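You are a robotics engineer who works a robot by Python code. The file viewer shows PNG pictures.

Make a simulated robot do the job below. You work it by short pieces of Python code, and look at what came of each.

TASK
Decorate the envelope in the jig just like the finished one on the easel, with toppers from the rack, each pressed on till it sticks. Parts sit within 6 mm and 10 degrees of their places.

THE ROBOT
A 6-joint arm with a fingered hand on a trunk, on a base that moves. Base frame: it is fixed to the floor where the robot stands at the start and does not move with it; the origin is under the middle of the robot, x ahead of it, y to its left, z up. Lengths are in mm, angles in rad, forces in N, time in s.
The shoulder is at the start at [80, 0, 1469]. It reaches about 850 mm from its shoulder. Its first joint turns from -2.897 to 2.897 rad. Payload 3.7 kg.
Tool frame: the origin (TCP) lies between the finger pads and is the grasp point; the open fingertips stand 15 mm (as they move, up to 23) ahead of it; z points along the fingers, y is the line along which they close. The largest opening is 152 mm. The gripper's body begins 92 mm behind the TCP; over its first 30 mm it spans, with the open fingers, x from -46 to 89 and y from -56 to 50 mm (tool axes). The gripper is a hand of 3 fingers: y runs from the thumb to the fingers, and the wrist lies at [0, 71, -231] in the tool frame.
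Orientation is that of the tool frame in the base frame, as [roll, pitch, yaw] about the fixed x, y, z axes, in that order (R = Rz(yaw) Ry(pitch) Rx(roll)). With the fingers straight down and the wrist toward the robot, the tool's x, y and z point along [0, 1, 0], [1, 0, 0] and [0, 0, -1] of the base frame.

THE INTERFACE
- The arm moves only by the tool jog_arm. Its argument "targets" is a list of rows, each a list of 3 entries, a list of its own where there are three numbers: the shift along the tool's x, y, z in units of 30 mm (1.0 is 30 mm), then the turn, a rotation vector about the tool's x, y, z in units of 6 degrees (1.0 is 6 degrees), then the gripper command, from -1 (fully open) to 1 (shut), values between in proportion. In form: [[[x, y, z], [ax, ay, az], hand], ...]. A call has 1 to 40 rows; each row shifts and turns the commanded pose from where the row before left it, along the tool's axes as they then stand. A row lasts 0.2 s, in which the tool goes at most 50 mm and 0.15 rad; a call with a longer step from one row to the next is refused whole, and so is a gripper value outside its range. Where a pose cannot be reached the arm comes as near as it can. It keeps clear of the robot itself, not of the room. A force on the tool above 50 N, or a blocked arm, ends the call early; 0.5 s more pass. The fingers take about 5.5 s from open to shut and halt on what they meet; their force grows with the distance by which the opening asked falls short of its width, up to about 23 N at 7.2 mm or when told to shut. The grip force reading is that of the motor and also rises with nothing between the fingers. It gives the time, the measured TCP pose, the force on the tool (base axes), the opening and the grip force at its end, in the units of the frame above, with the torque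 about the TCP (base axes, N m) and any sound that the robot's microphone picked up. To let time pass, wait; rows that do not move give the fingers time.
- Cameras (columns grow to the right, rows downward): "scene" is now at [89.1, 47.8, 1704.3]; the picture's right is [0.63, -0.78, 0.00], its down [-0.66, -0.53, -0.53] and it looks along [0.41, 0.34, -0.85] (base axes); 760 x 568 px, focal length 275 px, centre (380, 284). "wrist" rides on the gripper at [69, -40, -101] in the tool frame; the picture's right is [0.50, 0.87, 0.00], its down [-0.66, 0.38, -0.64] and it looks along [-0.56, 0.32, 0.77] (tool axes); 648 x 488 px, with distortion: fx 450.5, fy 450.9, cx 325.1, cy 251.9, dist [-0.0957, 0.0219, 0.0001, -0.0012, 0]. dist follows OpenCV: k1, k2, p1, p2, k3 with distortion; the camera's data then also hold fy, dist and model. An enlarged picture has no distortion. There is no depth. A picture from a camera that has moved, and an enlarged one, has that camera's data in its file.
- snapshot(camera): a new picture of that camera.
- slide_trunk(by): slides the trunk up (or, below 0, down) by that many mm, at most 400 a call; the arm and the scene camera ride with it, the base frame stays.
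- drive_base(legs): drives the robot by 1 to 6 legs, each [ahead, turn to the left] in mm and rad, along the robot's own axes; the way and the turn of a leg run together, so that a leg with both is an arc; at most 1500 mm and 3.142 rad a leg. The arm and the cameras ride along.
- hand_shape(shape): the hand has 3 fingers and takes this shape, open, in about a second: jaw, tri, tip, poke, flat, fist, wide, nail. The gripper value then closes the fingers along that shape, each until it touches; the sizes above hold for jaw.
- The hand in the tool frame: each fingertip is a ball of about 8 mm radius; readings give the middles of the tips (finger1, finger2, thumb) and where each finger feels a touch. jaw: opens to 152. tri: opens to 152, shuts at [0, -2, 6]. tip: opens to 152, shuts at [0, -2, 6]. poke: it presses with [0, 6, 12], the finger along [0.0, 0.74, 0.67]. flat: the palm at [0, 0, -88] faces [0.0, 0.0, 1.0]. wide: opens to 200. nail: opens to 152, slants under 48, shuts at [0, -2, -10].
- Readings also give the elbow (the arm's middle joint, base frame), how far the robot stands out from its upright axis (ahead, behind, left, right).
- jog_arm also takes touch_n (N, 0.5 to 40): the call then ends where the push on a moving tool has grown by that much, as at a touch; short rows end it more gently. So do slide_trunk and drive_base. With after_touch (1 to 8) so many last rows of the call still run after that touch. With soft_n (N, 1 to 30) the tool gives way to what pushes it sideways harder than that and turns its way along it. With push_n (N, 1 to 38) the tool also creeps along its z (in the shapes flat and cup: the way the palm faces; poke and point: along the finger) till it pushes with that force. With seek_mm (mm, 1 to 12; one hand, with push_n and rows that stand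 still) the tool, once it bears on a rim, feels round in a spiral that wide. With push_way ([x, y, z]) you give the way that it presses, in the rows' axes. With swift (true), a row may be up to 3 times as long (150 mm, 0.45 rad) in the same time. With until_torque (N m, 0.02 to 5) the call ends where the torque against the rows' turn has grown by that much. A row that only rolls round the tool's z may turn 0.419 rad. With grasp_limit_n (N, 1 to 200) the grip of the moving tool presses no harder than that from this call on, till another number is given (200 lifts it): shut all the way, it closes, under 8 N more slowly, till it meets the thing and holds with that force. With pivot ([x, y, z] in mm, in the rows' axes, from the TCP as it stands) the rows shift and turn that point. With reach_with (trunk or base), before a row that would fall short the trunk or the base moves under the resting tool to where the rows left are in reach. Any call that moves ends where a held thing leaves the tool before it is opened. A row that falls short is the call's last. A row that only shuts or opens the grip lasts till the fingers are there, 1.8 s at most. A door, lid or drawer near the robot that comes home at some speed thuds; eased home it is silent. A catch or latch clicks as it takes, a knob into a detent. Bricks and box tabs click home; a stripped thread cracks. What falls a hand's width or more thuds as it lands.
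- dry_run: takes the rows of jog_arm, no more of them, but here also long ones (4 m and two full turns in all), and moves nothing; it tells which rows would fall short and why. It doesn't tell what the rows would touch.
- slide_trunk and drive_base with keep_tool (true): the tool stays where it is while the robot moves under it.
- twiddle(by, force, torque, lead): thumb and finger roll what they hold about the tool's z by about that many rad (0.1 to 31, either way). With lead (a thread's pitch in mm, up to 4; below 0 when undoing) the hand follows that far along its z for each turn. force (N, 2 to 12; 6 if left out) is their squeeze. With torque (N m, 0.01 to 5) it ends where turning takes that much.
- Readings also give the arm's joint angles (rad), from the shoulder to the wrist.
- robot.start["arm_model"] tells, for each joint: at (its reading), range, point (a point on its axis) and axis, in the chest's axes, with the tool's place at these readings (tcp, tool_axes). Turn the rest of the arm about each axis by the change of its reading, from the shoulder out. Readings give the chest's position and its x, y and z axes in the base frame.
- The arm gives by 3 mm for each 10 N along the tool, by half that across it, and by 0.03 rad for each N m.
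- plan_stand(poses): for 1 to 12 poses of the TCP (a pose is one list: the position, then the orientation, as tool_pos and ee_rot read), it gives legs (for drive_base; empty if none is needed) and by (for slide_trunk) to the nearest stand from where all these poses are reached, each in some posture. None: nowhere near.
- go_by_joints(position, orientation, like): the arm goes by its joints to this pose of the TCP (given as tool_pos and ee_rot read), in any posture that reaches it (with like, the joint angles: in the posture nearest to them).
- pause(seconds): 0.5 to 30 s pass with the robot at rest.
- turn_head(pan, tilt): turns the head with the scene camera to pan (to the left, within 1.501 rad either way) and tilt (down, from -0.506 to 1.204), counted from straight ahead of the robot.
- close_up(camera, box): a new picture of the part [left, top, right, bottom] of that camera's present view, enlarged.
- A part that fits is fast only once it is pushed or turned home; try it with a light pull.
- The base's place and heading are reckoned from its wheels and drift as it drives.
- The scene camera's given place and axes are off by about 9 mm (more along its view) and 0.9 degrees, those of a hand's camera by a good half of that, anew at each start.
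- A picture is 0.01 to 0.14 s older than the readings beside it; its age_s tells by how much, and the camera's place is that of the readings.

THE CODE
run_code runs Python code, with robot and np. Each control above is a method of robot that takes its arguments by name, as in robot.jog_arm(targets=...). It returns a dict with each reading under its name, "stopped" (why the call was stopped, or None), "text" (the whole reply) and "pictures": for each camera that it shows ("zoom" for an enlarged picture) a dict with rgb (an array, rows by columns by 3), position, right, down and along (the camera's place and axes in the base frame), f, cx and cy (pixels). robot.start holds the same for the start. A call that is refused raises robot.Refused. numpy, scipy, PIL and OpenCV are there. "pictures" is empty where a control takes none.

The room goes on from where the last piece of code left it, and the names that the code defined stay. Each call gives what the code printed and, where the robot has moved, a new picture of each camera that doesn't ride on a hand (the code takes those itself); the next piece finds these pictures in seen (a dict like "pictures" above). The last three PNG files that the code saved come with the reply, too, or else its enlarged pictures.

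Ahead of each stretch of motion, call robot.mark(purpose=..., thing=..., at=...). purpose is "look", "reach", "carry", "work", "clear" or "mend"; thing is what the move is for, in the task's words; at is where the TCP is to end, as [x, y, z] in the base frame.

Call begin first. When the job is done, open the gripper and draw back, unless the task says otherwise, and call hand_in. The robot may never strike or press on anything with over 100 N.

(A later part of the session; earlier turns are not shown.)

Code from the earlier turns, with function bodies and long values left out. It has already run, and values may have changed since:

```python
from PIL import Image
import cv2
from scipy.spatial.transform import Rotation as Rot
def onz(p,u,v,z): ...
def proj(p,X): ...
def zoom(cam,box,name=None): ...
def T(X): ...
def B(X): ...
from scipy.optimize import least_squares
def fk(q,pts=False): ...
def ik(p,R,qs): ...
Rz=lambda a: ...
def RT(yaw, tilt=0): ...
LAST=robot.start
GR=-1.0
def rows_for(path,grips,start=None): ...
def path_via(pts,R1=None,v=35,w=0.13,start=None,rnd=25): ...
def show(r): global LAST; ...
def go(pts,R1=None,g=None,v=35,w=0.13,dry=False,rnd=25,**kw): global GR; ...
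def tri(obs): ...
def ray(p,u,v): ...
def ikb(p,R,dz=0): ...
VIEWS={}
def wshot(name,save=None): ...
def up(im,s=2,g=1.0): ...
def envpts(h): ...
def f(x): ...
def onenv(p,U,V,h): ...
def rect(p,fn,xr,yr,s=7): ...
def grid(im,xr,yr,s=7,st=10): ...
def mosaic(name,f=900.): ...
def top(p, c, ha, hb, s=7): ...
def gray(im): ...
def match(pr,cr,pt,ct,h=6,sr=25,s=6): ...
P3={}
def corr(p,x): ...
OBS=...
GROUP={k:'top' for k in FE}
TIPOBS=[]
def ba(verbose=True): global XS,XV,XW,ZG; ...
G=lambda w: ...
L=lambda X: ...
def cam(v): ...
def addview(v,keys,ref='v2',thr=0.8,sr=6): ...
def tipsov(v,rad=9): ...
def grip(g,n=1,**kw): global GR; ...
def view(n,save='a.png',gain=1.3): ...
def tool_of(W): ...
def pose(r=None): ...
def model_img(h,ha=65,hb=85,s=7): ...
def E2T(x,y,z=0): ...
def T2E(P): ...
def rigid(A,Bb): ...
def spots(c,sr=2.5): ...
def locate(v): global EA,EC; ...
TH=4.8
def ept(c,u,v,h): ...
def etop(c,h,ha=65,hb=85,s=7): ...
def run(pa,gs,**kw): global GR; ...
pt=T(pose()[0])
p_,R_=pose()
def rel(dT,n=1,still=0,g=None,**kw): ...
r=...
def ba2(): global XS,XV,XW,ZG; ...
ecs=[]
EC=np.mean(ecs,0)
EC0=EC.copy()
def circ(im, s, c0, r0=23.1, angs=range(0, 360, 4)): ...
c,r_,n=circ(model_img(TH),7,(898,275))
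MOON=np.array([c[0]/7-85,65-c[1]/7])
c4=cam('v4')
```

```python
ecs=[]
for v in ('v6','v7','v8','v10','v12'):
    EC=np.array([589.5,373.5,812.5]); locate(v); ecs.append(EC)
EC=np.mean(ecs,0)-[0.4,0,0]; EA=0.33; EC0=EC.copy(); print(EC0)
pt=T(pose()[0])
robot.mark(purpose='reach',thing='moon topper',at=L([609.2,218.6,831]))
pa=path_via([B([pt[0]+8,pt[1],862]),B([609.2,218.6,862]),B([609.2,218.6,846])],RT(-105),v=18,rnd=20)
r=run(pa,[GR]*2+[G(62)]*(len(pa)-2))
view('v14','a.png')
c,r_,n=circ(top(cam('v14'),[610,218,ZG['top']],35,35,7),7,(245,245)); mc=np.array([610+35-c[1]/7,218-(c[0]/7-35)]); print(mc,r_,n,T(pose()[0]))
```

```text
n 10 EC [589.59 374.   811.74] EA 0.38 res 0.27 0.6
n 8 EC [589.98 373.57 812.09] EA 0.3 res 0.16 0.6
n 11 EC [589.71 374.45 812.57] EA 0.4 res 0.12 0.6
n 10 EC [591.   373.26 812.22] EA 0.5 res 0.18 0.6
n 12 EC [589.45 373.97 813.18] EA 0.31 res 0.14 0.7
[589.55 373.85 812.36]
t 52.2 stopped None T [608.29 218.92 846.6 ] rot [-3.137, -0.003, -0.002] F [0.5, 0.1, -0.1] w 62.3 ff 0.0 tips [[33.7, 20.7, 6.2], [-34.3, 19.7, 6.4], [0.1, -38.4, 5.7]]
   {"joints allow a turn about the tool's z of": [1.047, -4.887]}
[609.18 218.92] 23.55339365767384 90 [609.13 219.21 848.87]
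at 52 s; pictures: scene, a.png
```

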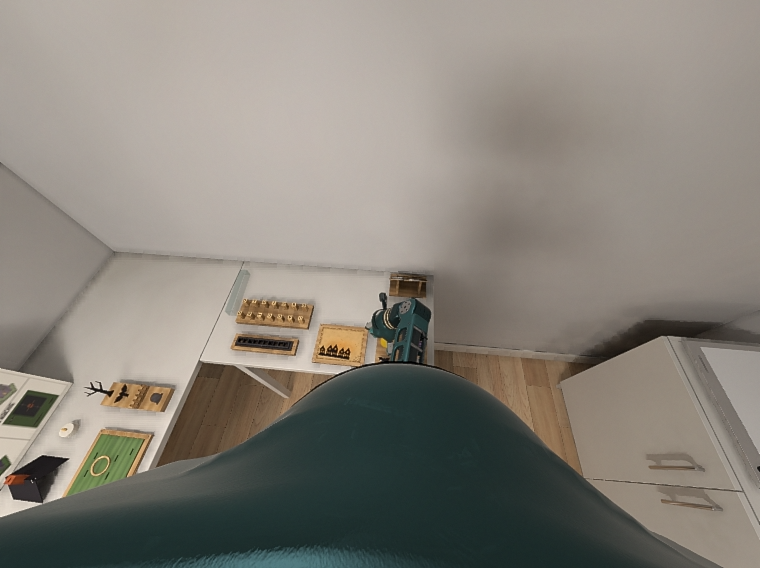

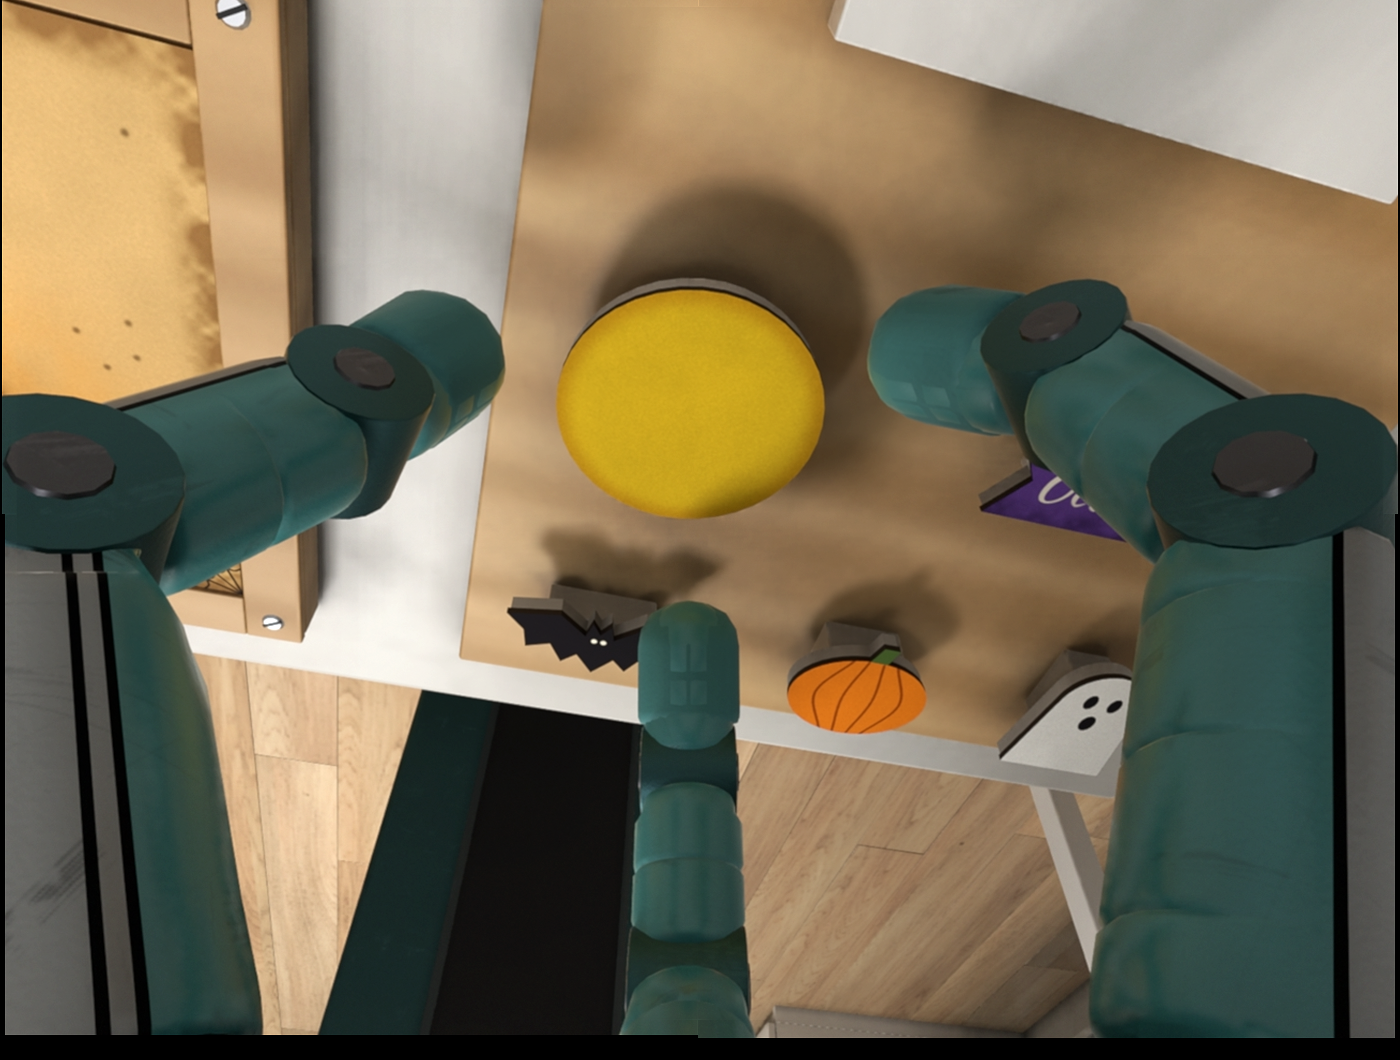

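```python
def pose(r=None):
    if r is not None: return np.array(r['tool_pos'],float),Rot.from_euler('xyz',r['ee_rot']).as_matrix()
    p1,R1=tool_of(robot.snapshot(camera='wrist')['pictures']['wrist']); p2,R2=pose(LAST)
    return (p1+p2)/2,Rot.from_matrix([R1,R2]).mean().as_matrix()
robot.mark(purpose='reach',thing='moon topper',at=L([609.2,218.8,831]))
p_,R_=pose()
r=go([p_+B([0,-0.2,-16.0])],RT(-105),v=8)
r=grip(1.0,2,grasp_limit_n=4)
view('v15','a.png'); print(T(pose()[0]))
```

```text
t 53.3 stopped None T [608.8  218.89 829.8 ] rot [-3.141, 0.007, 0.006] F [0.6, -0.1, 0.6] w 62.3 ff 0.0 tips [[33.7, 20.7, 6.2], [-34.3, 19.7, 6.4], [0.1, -38.4, 5.7]]
   {"joints allow a turn about the tool's z of": [1.047, -4.887]}
t 55.0 stopped None T [608.33 218.7  830.1 ] rot [-3.139, 0.005, 0.005] F [-0.3, -0.3, 1.2] w 41.7 ff 3.6 tips [[24.8, 14.1, 5.9], [-26.2, 14.8, 6.3], [-1.3, -28.1, 6.1]]
   {'mean force': [-0.29, -0.26, 0.41], 'touch': [[18.5, 12.0, 7.5], [-21.6, 11.7, 8.8], [0.3, -21.6, 8.5]], "joints allow a turn about the tool's z of": [1.047, -4.887]}
[608.47 218.96 830.83]
at 55 s; pictures: scene, a.png
```

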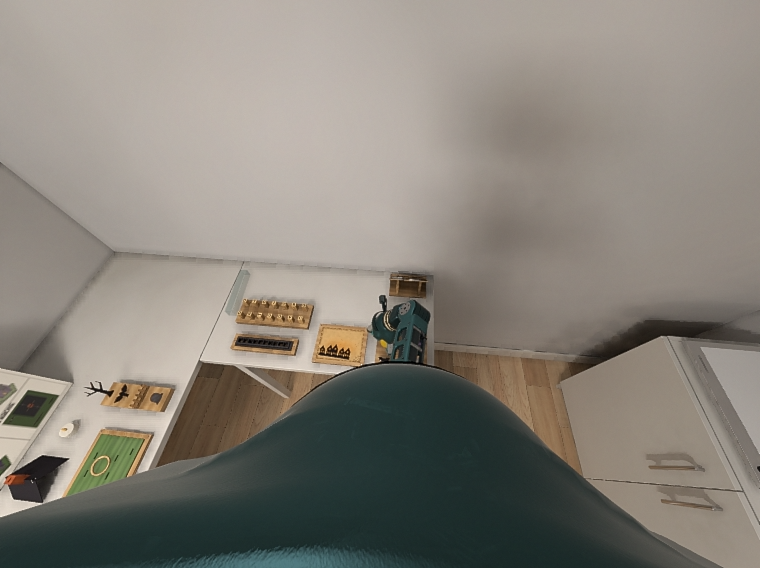

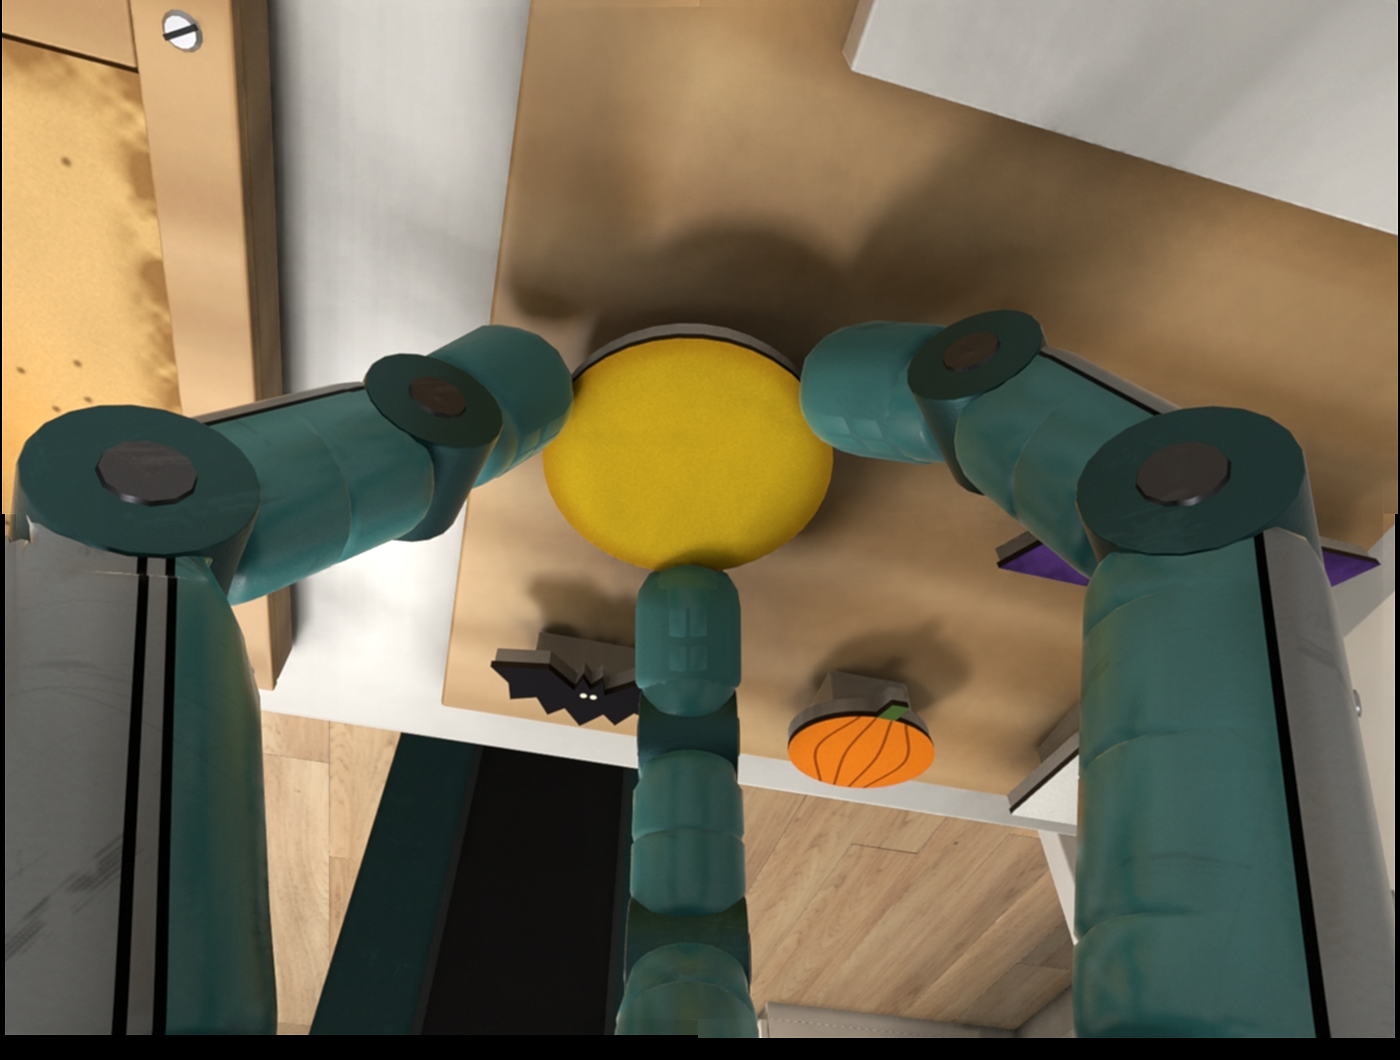

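```python
def moon_in(v,guess,z):
    # centre and height of the moon's face, height from its known radius
    for it in range(3):
        c,r_,n=circ(top(cam(v),[guess[0],guess[1],z],35,35,7),7,(245,245)); guess=np.array([guess[0]+35-c[1]/7,guess[1]-(c[0]/7-35)]); zz=z
        zc=cam(v)['position'][2]; z=zc-(zc-z)*23.2/r_
    return np.r_[guess,zz],n
m_,n=moon_in('v15',[609.5,219],823); tp_=T(tool_of(VIEWS['v15']['W'])[0]); print(m_,n,m_-tp_)
pt=T(pose()[0]); P=E2T(*MOON); tgt=P[:2]-(m_-tp_)[:2]
robot.mark(purpose='carry',thing='moon topper',at=L([*tgt,827.5]))
r=go([B([pt[0],pt[1],858]),B([*tgt,858]),B([*tgt,837])],RT(-104.8),v=14,rnd=15)
view('v16','a.png'); locate('v16'); m_,n=moon_in('v16',P,829); tp_=T(tool_of(VIEWS['v16']['W'])[0]); print(m_,n,m_-tp_,'env',T2E(m_),MOON,'above',m_[2]-EC[2],tp_[2]-EC[2])
```

```text
[609.68 219.5  822.91] 86 [ 1.08  0.27 -8.64]
t 56.0 stopped stopped in row 4: the held thing left the tool; the commanded pose is now the measured one T [608.34 226.05 856.7 ] rot [-3.141, 0.005, 0.003] F [0.5, -0.3, -0.6] w 31.2 ff 0.0 tips [[19.7, 11.6, 6.2], [-19.0, 10.0, 5.7], [0.4, -24.4, 5.8]]
   {"joints allow a turn about the tool's z of": [1.047, -1.571], 'stopped in row 4': 'the held thing left the tool; the commanded pose is now the measured one'}
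n 7 EC [588.57 373.94 812.59] EA 0.22 res 0.09 0.3
Traceback (most recent call last):
  File "code36", line 12, in <module>
    view('v16','a.png'); locate('v16'); m_,n=moon_in('v16',P,829); tp_=T(tool_of(VIEWS['v16']['W'])[0]); print(m_,n,m_-tp_,'env',T2E(m_),MOON,'above',m_[2]-EC[2],tp_[2]-EC[2])
                                             ~~~~~~~^^^^^^^^^^^^^
  File "code36", line 5, in moon_in
    c,r_,n=circ(top(cam(v),[guess[0],guess[1],z],35,35,7),7,(245,245)); guess=np.array([guess[0]+35-c[1]/7,guess[1]-(c[0]/7-35)]); zz=z
           ~~~~^^^^^^^^^^^^^^^^^^^^^^^^^^^^^^^^^^^^^^^^^^^^^^^^^^^^^^^
  File "code33", line 32, in circ
    pts=np.array(pts); q=least_squares(lambda x:np.linalg.norm(pts-x[:2],axis=1)-x[2],[*c0,r0*s],loss='cauchy',f_scale=1).x
                         ~~~~~~~~~~~~~^^^^^^^^^^^^^^^^^^^^^^^^^^^^^^^^^^^^^^^^^^^^^^^^^^^^^^^^^^^^^^^^^^^^^^^^^^^^^^^^^^^
  File "code33", line 32, in <lambda>
    pts=np.array(pts); q=least_squares(lambda x:np.linalg.norm(pts-x[:2],axis=1)-x[2],[*c0,r0*s],loss='cauchy',f_scale=1).x
                                                               ~~~^~~~~~
ValueError: operands could not be broadcast together with shapes (0,) (2,)
at 57 s; pictures: scene, a.png
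```

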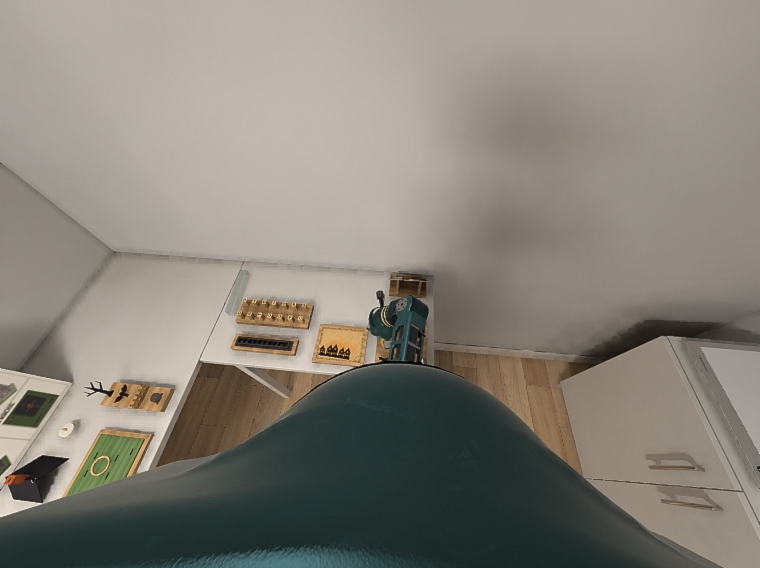

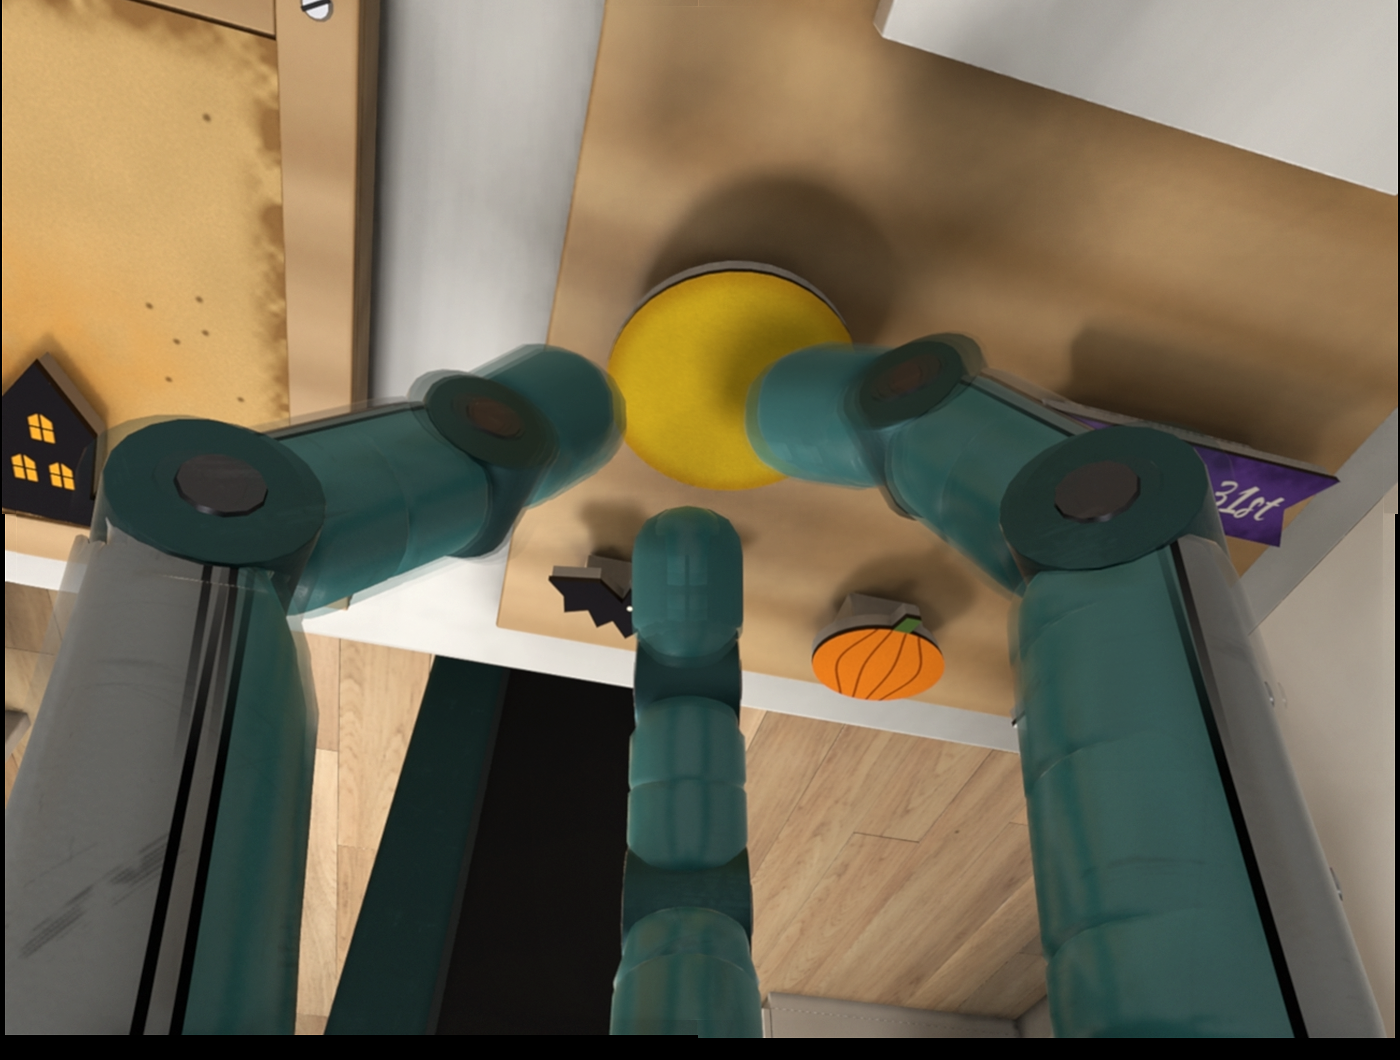

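```python
view('v17',None); c,r_,n=circ(top(cam('v17'),[610,218,ZG['top']],35,35,7),7,(245,245),angs=range(50,170,3)); print(610+35-c[1]/7,218-(c[0]/7-35),r_,n)
robot.mark(purpose='mend',thing='moon topper',at=L([608.8,219,827]))
r=go([B([608.8,219,843])],RT(-105),g=G(60),v=1.8)
view('v18','a.png'); m_,n=moon_in('v18',[609.5,219],823); tp_=T(tool_of(VIEWS['v18']['W'])[0]); print(m_,n,m_-tp_)
```

```text
609.9316089488549 219.3804992624958 22.765944083486577 34
t 60.0 stopped None T [608.74 218.28 844.1 ] rot [3.141, 0.007, 0.002] F [-0.2, 0.8, 0.3] w 60.2 ff 0.0 tips [[32.8, 19.7, 5.4], [-33.5, 19.2, 5.8], [-0.6, -37.9, 6.0]]
   {"joints allow a turn about the tool's z of": [1.047, -4.887]}
[609.36 219.55 821.96] 90 [  1.18  -0.2  -21.08]
at 60 s; pictures: scene, a.png
```

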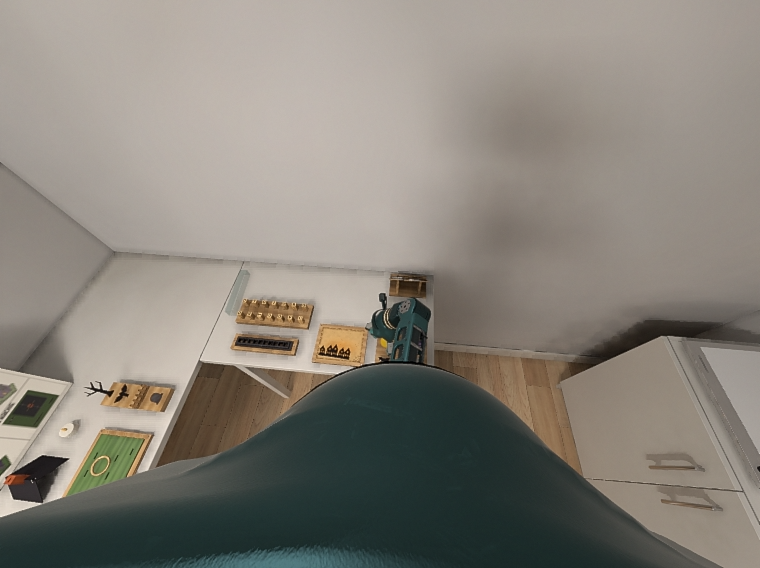

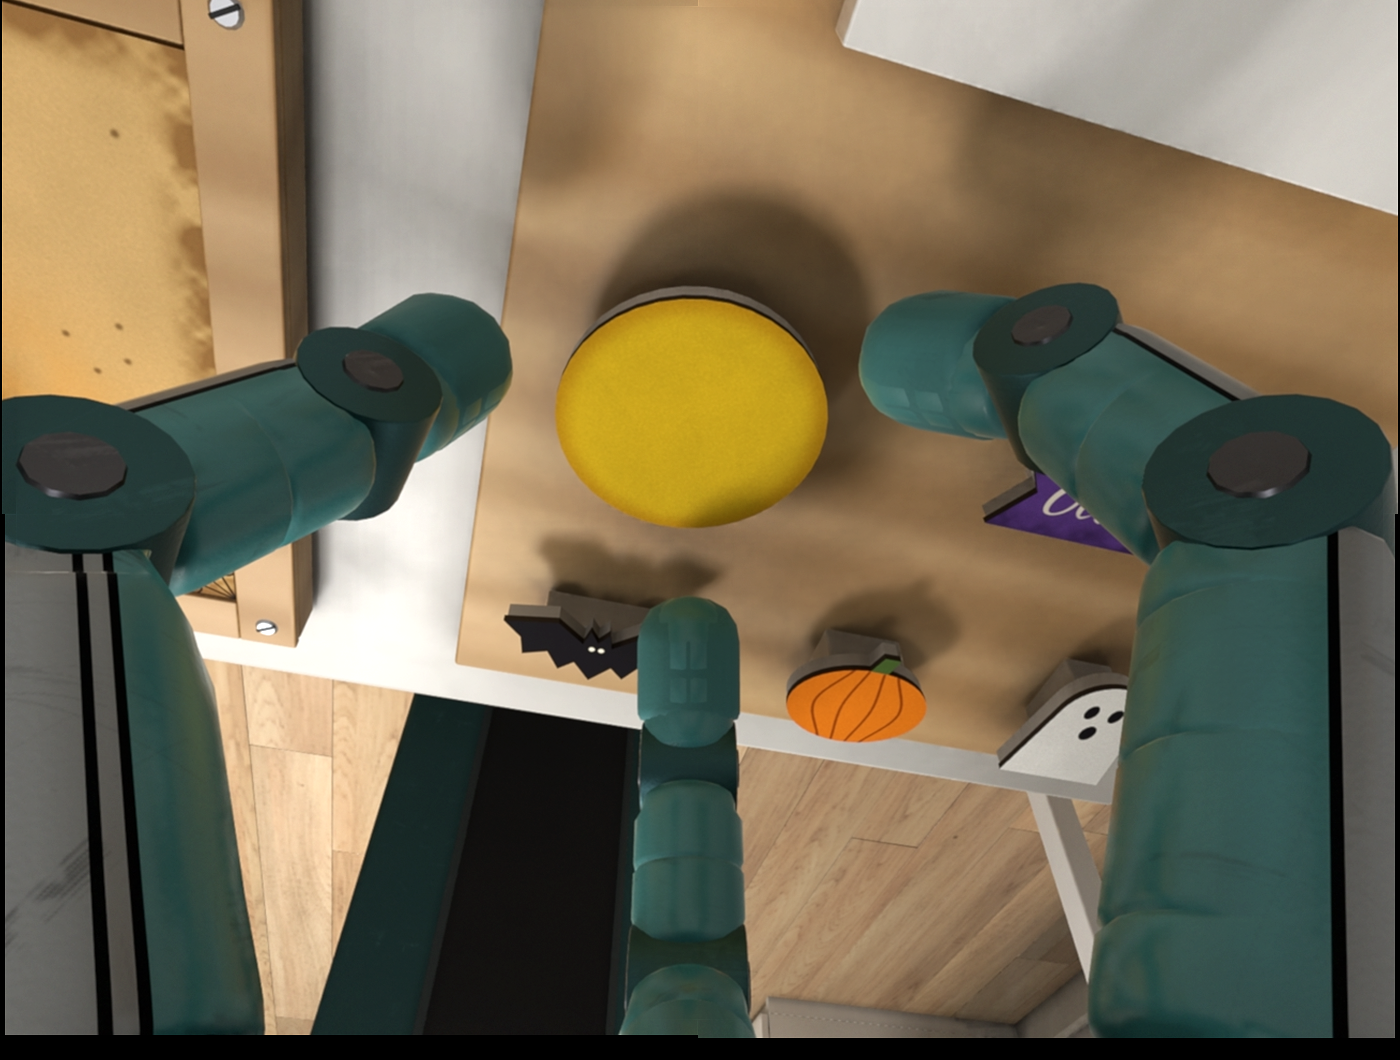

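```python
p_,R_=pose()
r=go([p_+B([0,-0.3,-17.0])],None,v=8)
r=grip(1.0,2,grasp_limit_n=5)
view('v19','a.png'); m_,n=moon_in('v19',[609.5,219],823); tp_=T(tool_of(VIEWS['v19']['W'])[0]); print(m_,n,m_-tp_)
```

```text
t 61.1 stopped None T [610.12 218.02 824.9 ] rot [-3.141, 0.005, 0.005] F [0.2, -0.5, 0.0] w 60.2 ff 0.0 tips [[32.8, 19.7, 5.4], [-33.5, 19.2, 5.8], [-0.6, -37.9, 6.0]]
   {"joints allow a turn about the tool's z of": [1.047, -4.887]}
t 62.8 stopped None T [609.85 218.19 824.8 ] rot [-3.141, 0.005, 0.003] F [0.3, 0.9, 0.7] w 43.0 ff 4.8 tips [[24.9, 14.6, 6.1], [-26.8, 16.3, 5.5], [0.9, -27.8, 5.8]]
   {'mean force': [0.09, 0.03, -0.01], 'touch': [[19.3, 12.1, 6.1], [-21.5, 12.3, 6.0], [0.6, -21.0, 6.1]], "joints allow a turn about the tool's z of": [1.047, -4.887]}
[609.71 217.99 822.65] 84 [-0.14 -0.57 -3.59]
at 63 s; pictures: scene, a.png
```

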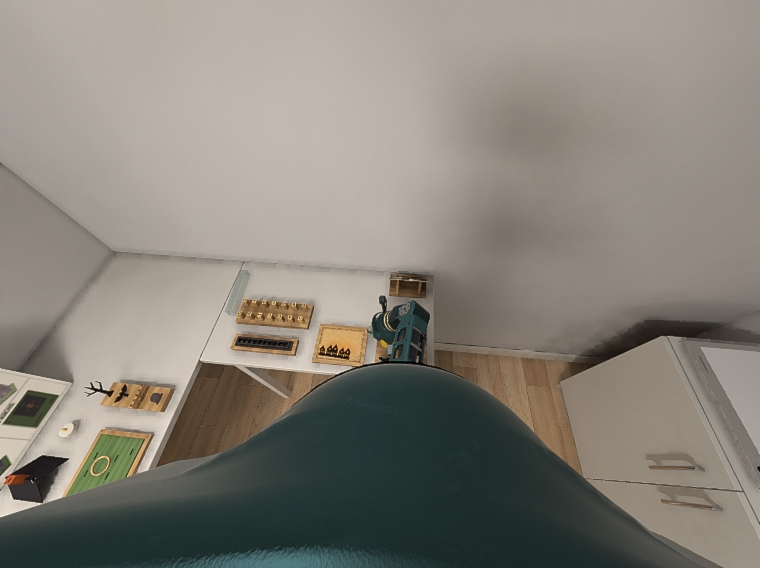

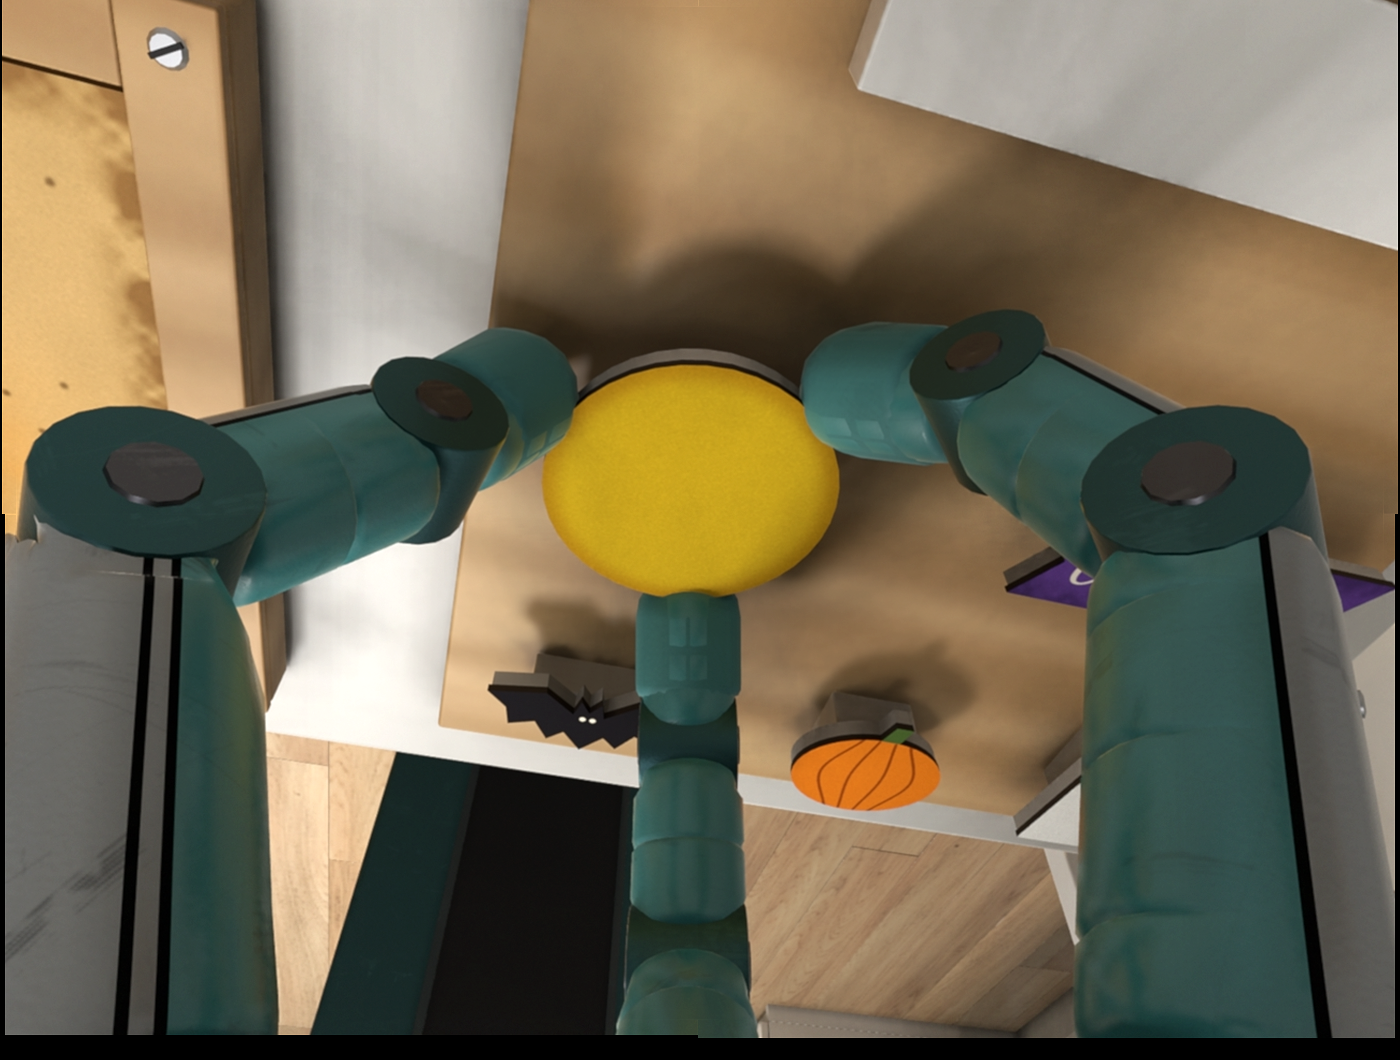

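```python
EC=EC0.copy(); EA=0.33
pt=T(pose()[0]); P=E2T(*MOON); tgt=P[:2]-(m_-tp_)[:2]
robot.mark(purpose='carry',thing='moon topper',at=L([*tgt,828]))
r=go([B([pt[0],pt[1],856]),B([*tgt,856]),B([*tgt,837])],RT(-104.8),v=14,rnd=15)
view('v20','a.png')
if r['stopped'] is None:
    locate('v20'); m_,n=moon_in('v20',P,833); tp_=T(tool_of(VIEWS['v20']['W'])[0]); print(m_,n,m_-tp_,'env',T2E(m_),MOON,'above',m_[2]-EC[2],tp_[2]-EC[2])
```

```text
t 65.9 stopped None T [615.63 332.49 836.3 ] rot [-3.141, -0.003, 0.004] F [-0.5, 0.4, 0.3] w 40.7 ff 4.8 tips [[24.9, 14.6, 6.1], [-26.8, 16.3, 5.5], [0.9, -27.8, 5.8]]
   {'touch': [[18.9, 13.0, 5.5], [-22.1, 11.8, 6.4], [-0.6, -21.9, 5.7]], "joints allow a turn about the tool's z of": [0.873, -1.571]}
n 6 EC [588.95 374.07 812.04] EA 0.37 res 0.16 0.4
[615.02 331.95 832.64] 77 [ 0.01 -0.5  -3.99] env [42.29 25.79] [43.21 25.66] above 20.599831458073595 24.586713944468215
at 66 s; pictures: scene, a.png
```

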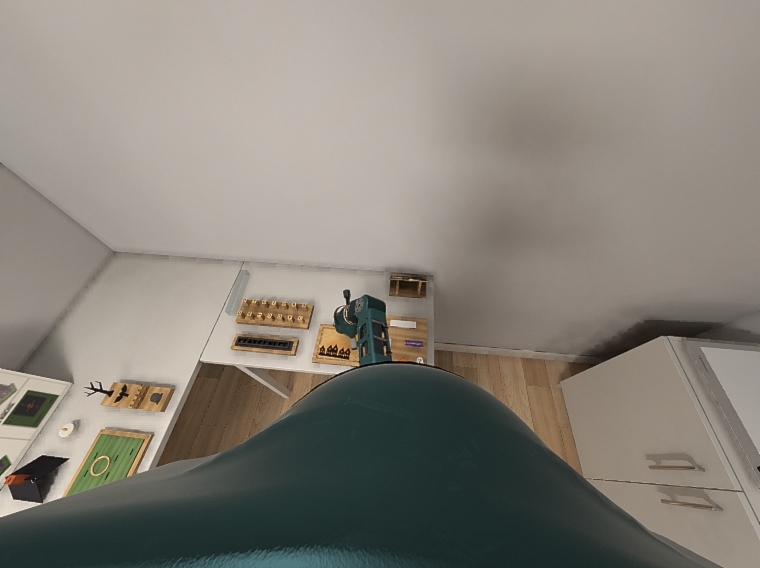

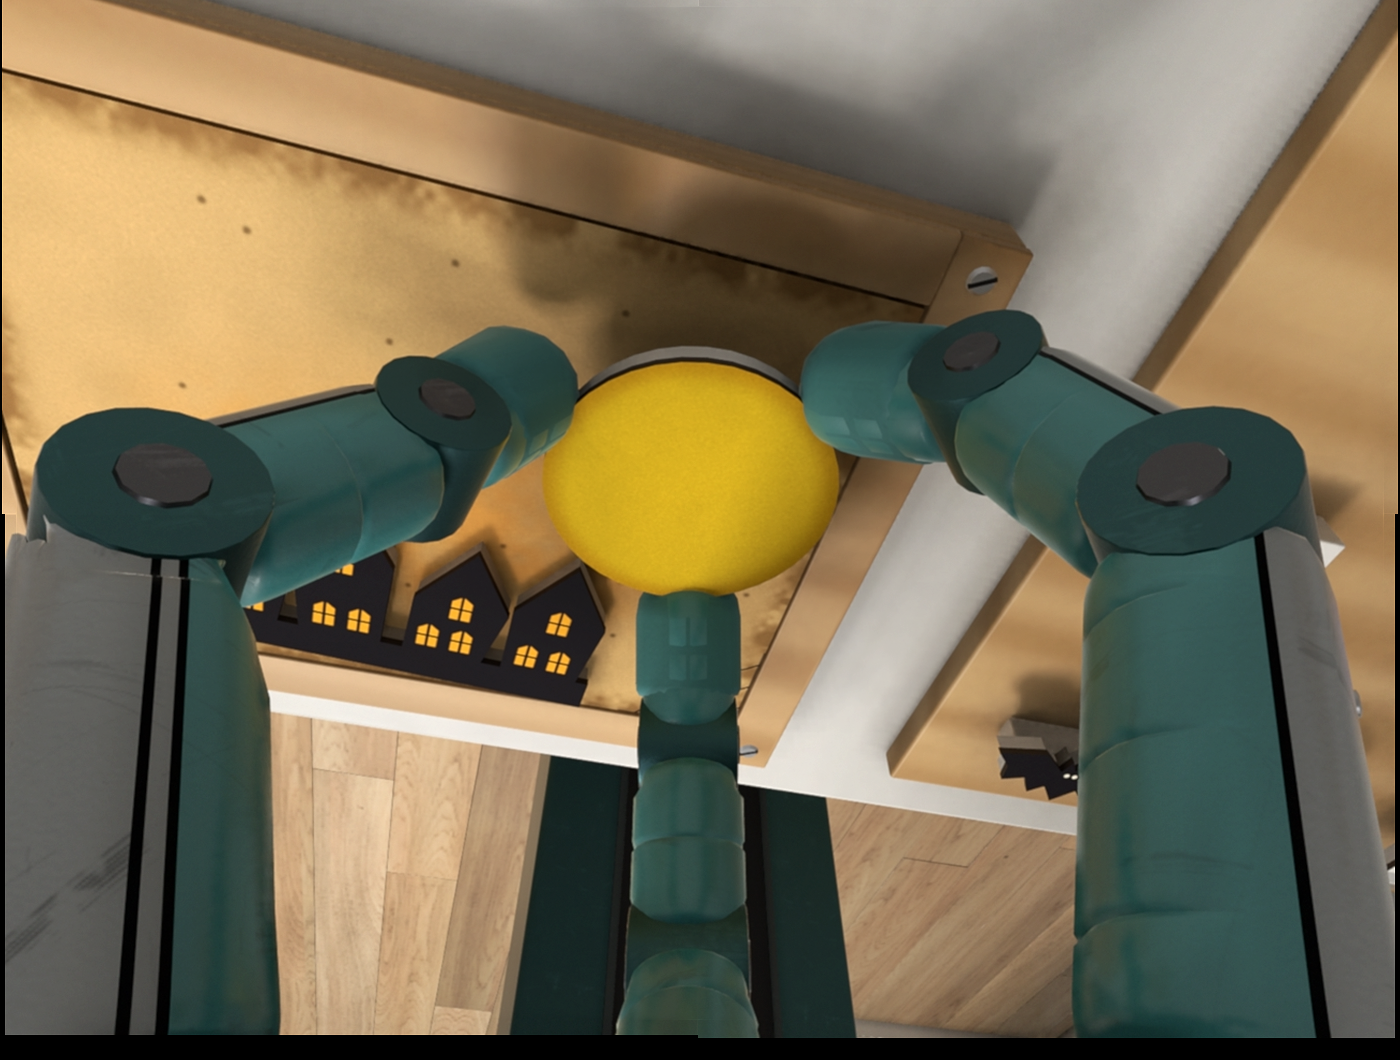

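```python
p_,R_=pose()
r=go([p_+B([-0.1,-0.9,-9.0])],None,v=5)
r=grip(G(52),1)
view('v21','a.png'); locate('v21'); m_,n=moon_in('v21',P,817); tp_=T(tool_of(VIEWS['v21']['W'])[0]); print(n,'env',T2E(m_),MOON,'above',m_[2]-EC[2],tp_[2]-EC[2])
```

```text
t 67.2 stopped None T [616.2  331.51 827.1 ] rot [-3.141, -0.004, 0.004] F [-0.8, 0.0, -0.7] w 41.1 ff 5.5 tips [[24.9, 14.6, 6.1], [-26.8, 16.3, 5.5], [0.9, -27.8, 5.8]]
   {'touch': [[19.3, 12.5, 6.5], [-22.0, 12.0, 6.5], [-0.5, -22.0, 6.6]], "joints allow a turn about the tool's z of": [0.873, -1.396]}
t 68.5 stopped None T [615.88 331.49 827.  ] rot [-3.141, -0.003, 0.004] F [-0.1, -0.6, 0.4] w 52.5 ff 0.0 tips [[28.8, 16.9, 6.2], [-30.2, 17.2, 5.4], [0.6, -35.0, 5.8]]
   {'mean force': [-0.03, 0.12, 0.01], "joints allow a turn about the tool's z of": [0.873, -1.396]}
n 4 EC [589.6  373.74 813.32] EA -0.07 res 0.37 2.7
88 env [42.7  26.76] [43.21 25.66] above 3.7079182224547367 14.72940678438556
at 69 s; pictures: scene, a.png
```

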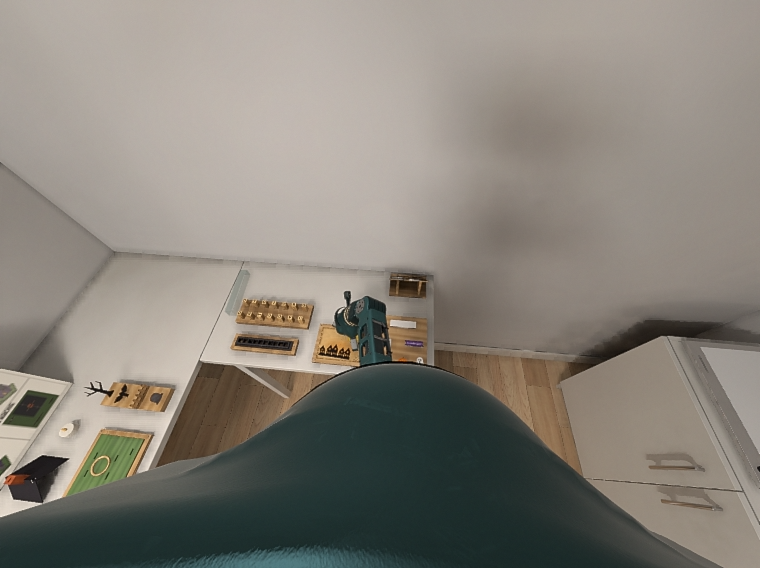

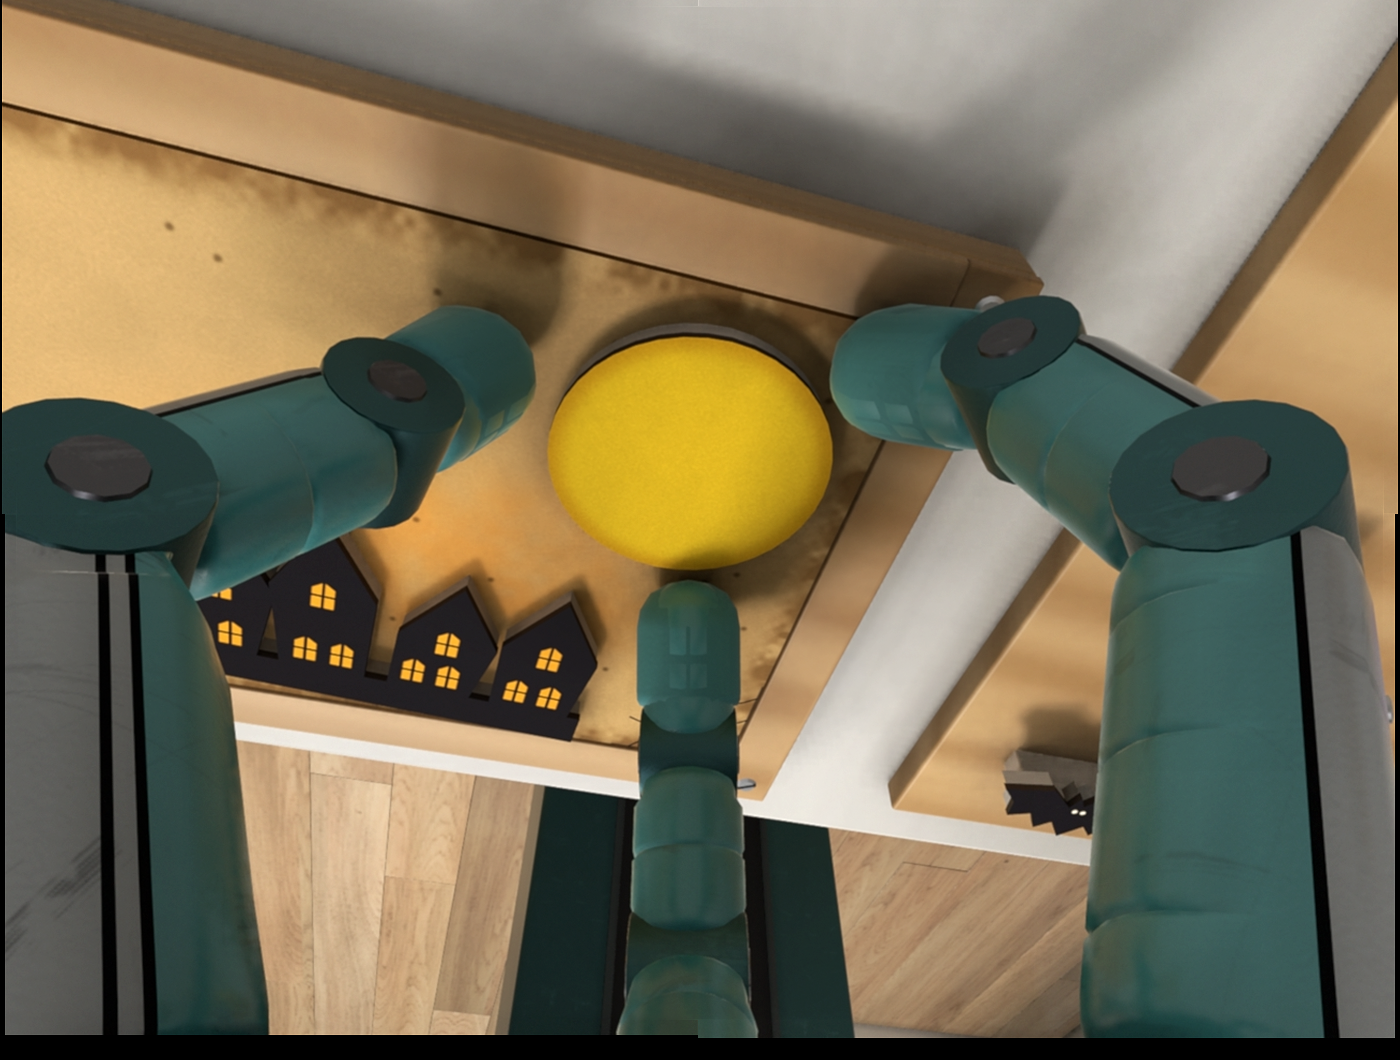

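```python
def press(thing,dxy=(0,0),up=13,down=6,n=9,R1=None):
    p_,R_=pose(); R1=R_ if R1 is None else R1
    top_=p_+[0,0,up]; end=p_+B([dxy[0],dxy[1],up-down])
    robot.mark(purpose='work',thing=thing,at=[round(float(x),1) for x in end-[0,0,2]])
    pa=[(p_+[0,0,up*k],R_) for k in (0.35,0.8,1.0)]+[(top_+(end-top_)*np.array([k,k,k**3]),R1) for k in np.arange(1,n+1)/n]
    r=run(pa,[GR]*2+[G(2)]*(len(pa)-2))
    z0=pose()[0]
    if r['stopped'] is None: r=grip(GR,12,push_n=15)
    return r
r=press('moon topper')
view('v22','a.png')
```

```text
t 71.4 stopped None T [615.37 331.11 834.5 ] rot [-3.141, -0.003, 0.004] F [0.1, 0.2, 0.3] w 0.1 ff 3.3 tips [[5.5, 4.7, 7.3], [-5.8, 4.0, 7.1], [-0.2, -8.9, 5.9]]
   {"joints allow a turn about the tool's z of": [0.873, -1.571]}
t 74.3 stopped None T [615.78 331.11 832.9 ] rot [-3.139, -0.006, 0.006] F [-2.1, -2.4, 14.9] w 0.1 ff 3.3 tips [[6.3, 3.2, 6.5], [-5.8, 4.0, 7.1], [-0.2, -8.9, 5.9]]
   {'mean force': [-1.75, -1.87, 13.98], "joints allow a turn about the tool's z of": [0.873, -1.396]}
at 74 s; pictures: scene, a.png
```

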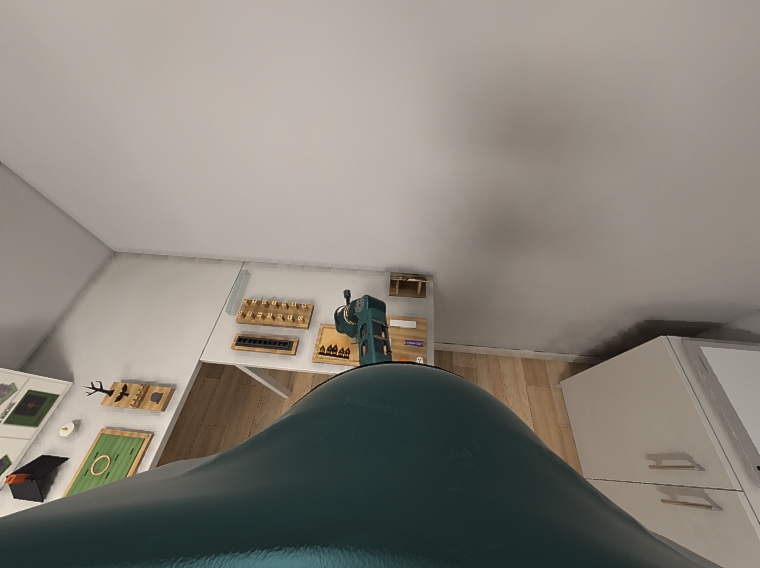

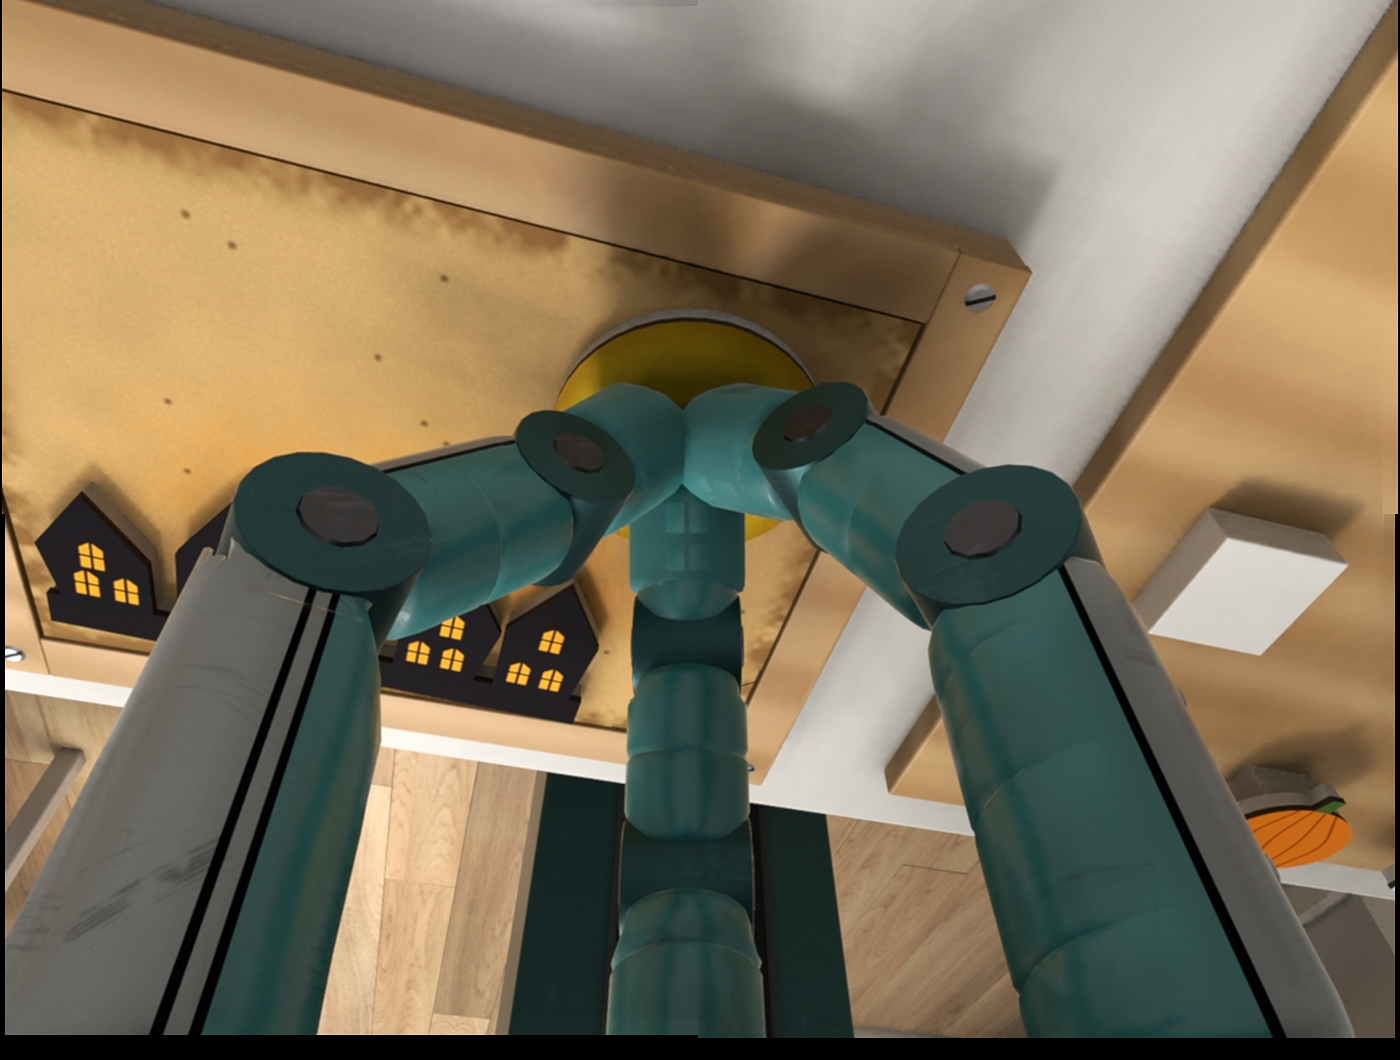

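```python
p_,R_=pose(); st=(p_-[0,0,7.0],R_); pt=T(p_)
robot.mark(purpose='reach',thing='banner topper',at=L([617.7,128.6,827]))
pa=path_via([B([pt[0],pt[1],864]),B([617.7,128.6,864]),B([617.7,128.6,845])],RT(-119.7),v=20,rnd=22,start=st)
gs=[GR]*3+[G(51)]*(len(pa)-3); GR=gs[-1]
r=show(robot.jog_arm(targets=rows_for(pa,gs,start=st)))
view('v23','a.png'); print(T(pose()[0]))
Image.fromarray(grid(top(cam('v23'),[612,128,ZG['top']],40,60,8),(-60,60),(-40,40),8)).save('b.png')
```

```text
t 77.6 stopped None T [615.55 127.42 845.7 ] rot [3.135, 0.0, -0.259] F [-0.1, -0.3, -1.1] w 51.0 ff 0.1 tips [[30.7, 17.7, 5.7], [-28.8, 16.5, 6.4], [0.1, -33.8, 5.7]]
   {"joints allow a turn about the tool's z of": [1.047, -4.887]}
[615.99 128.31 846.65]
at 78 s; pictures: scene, a.png, b.png
```

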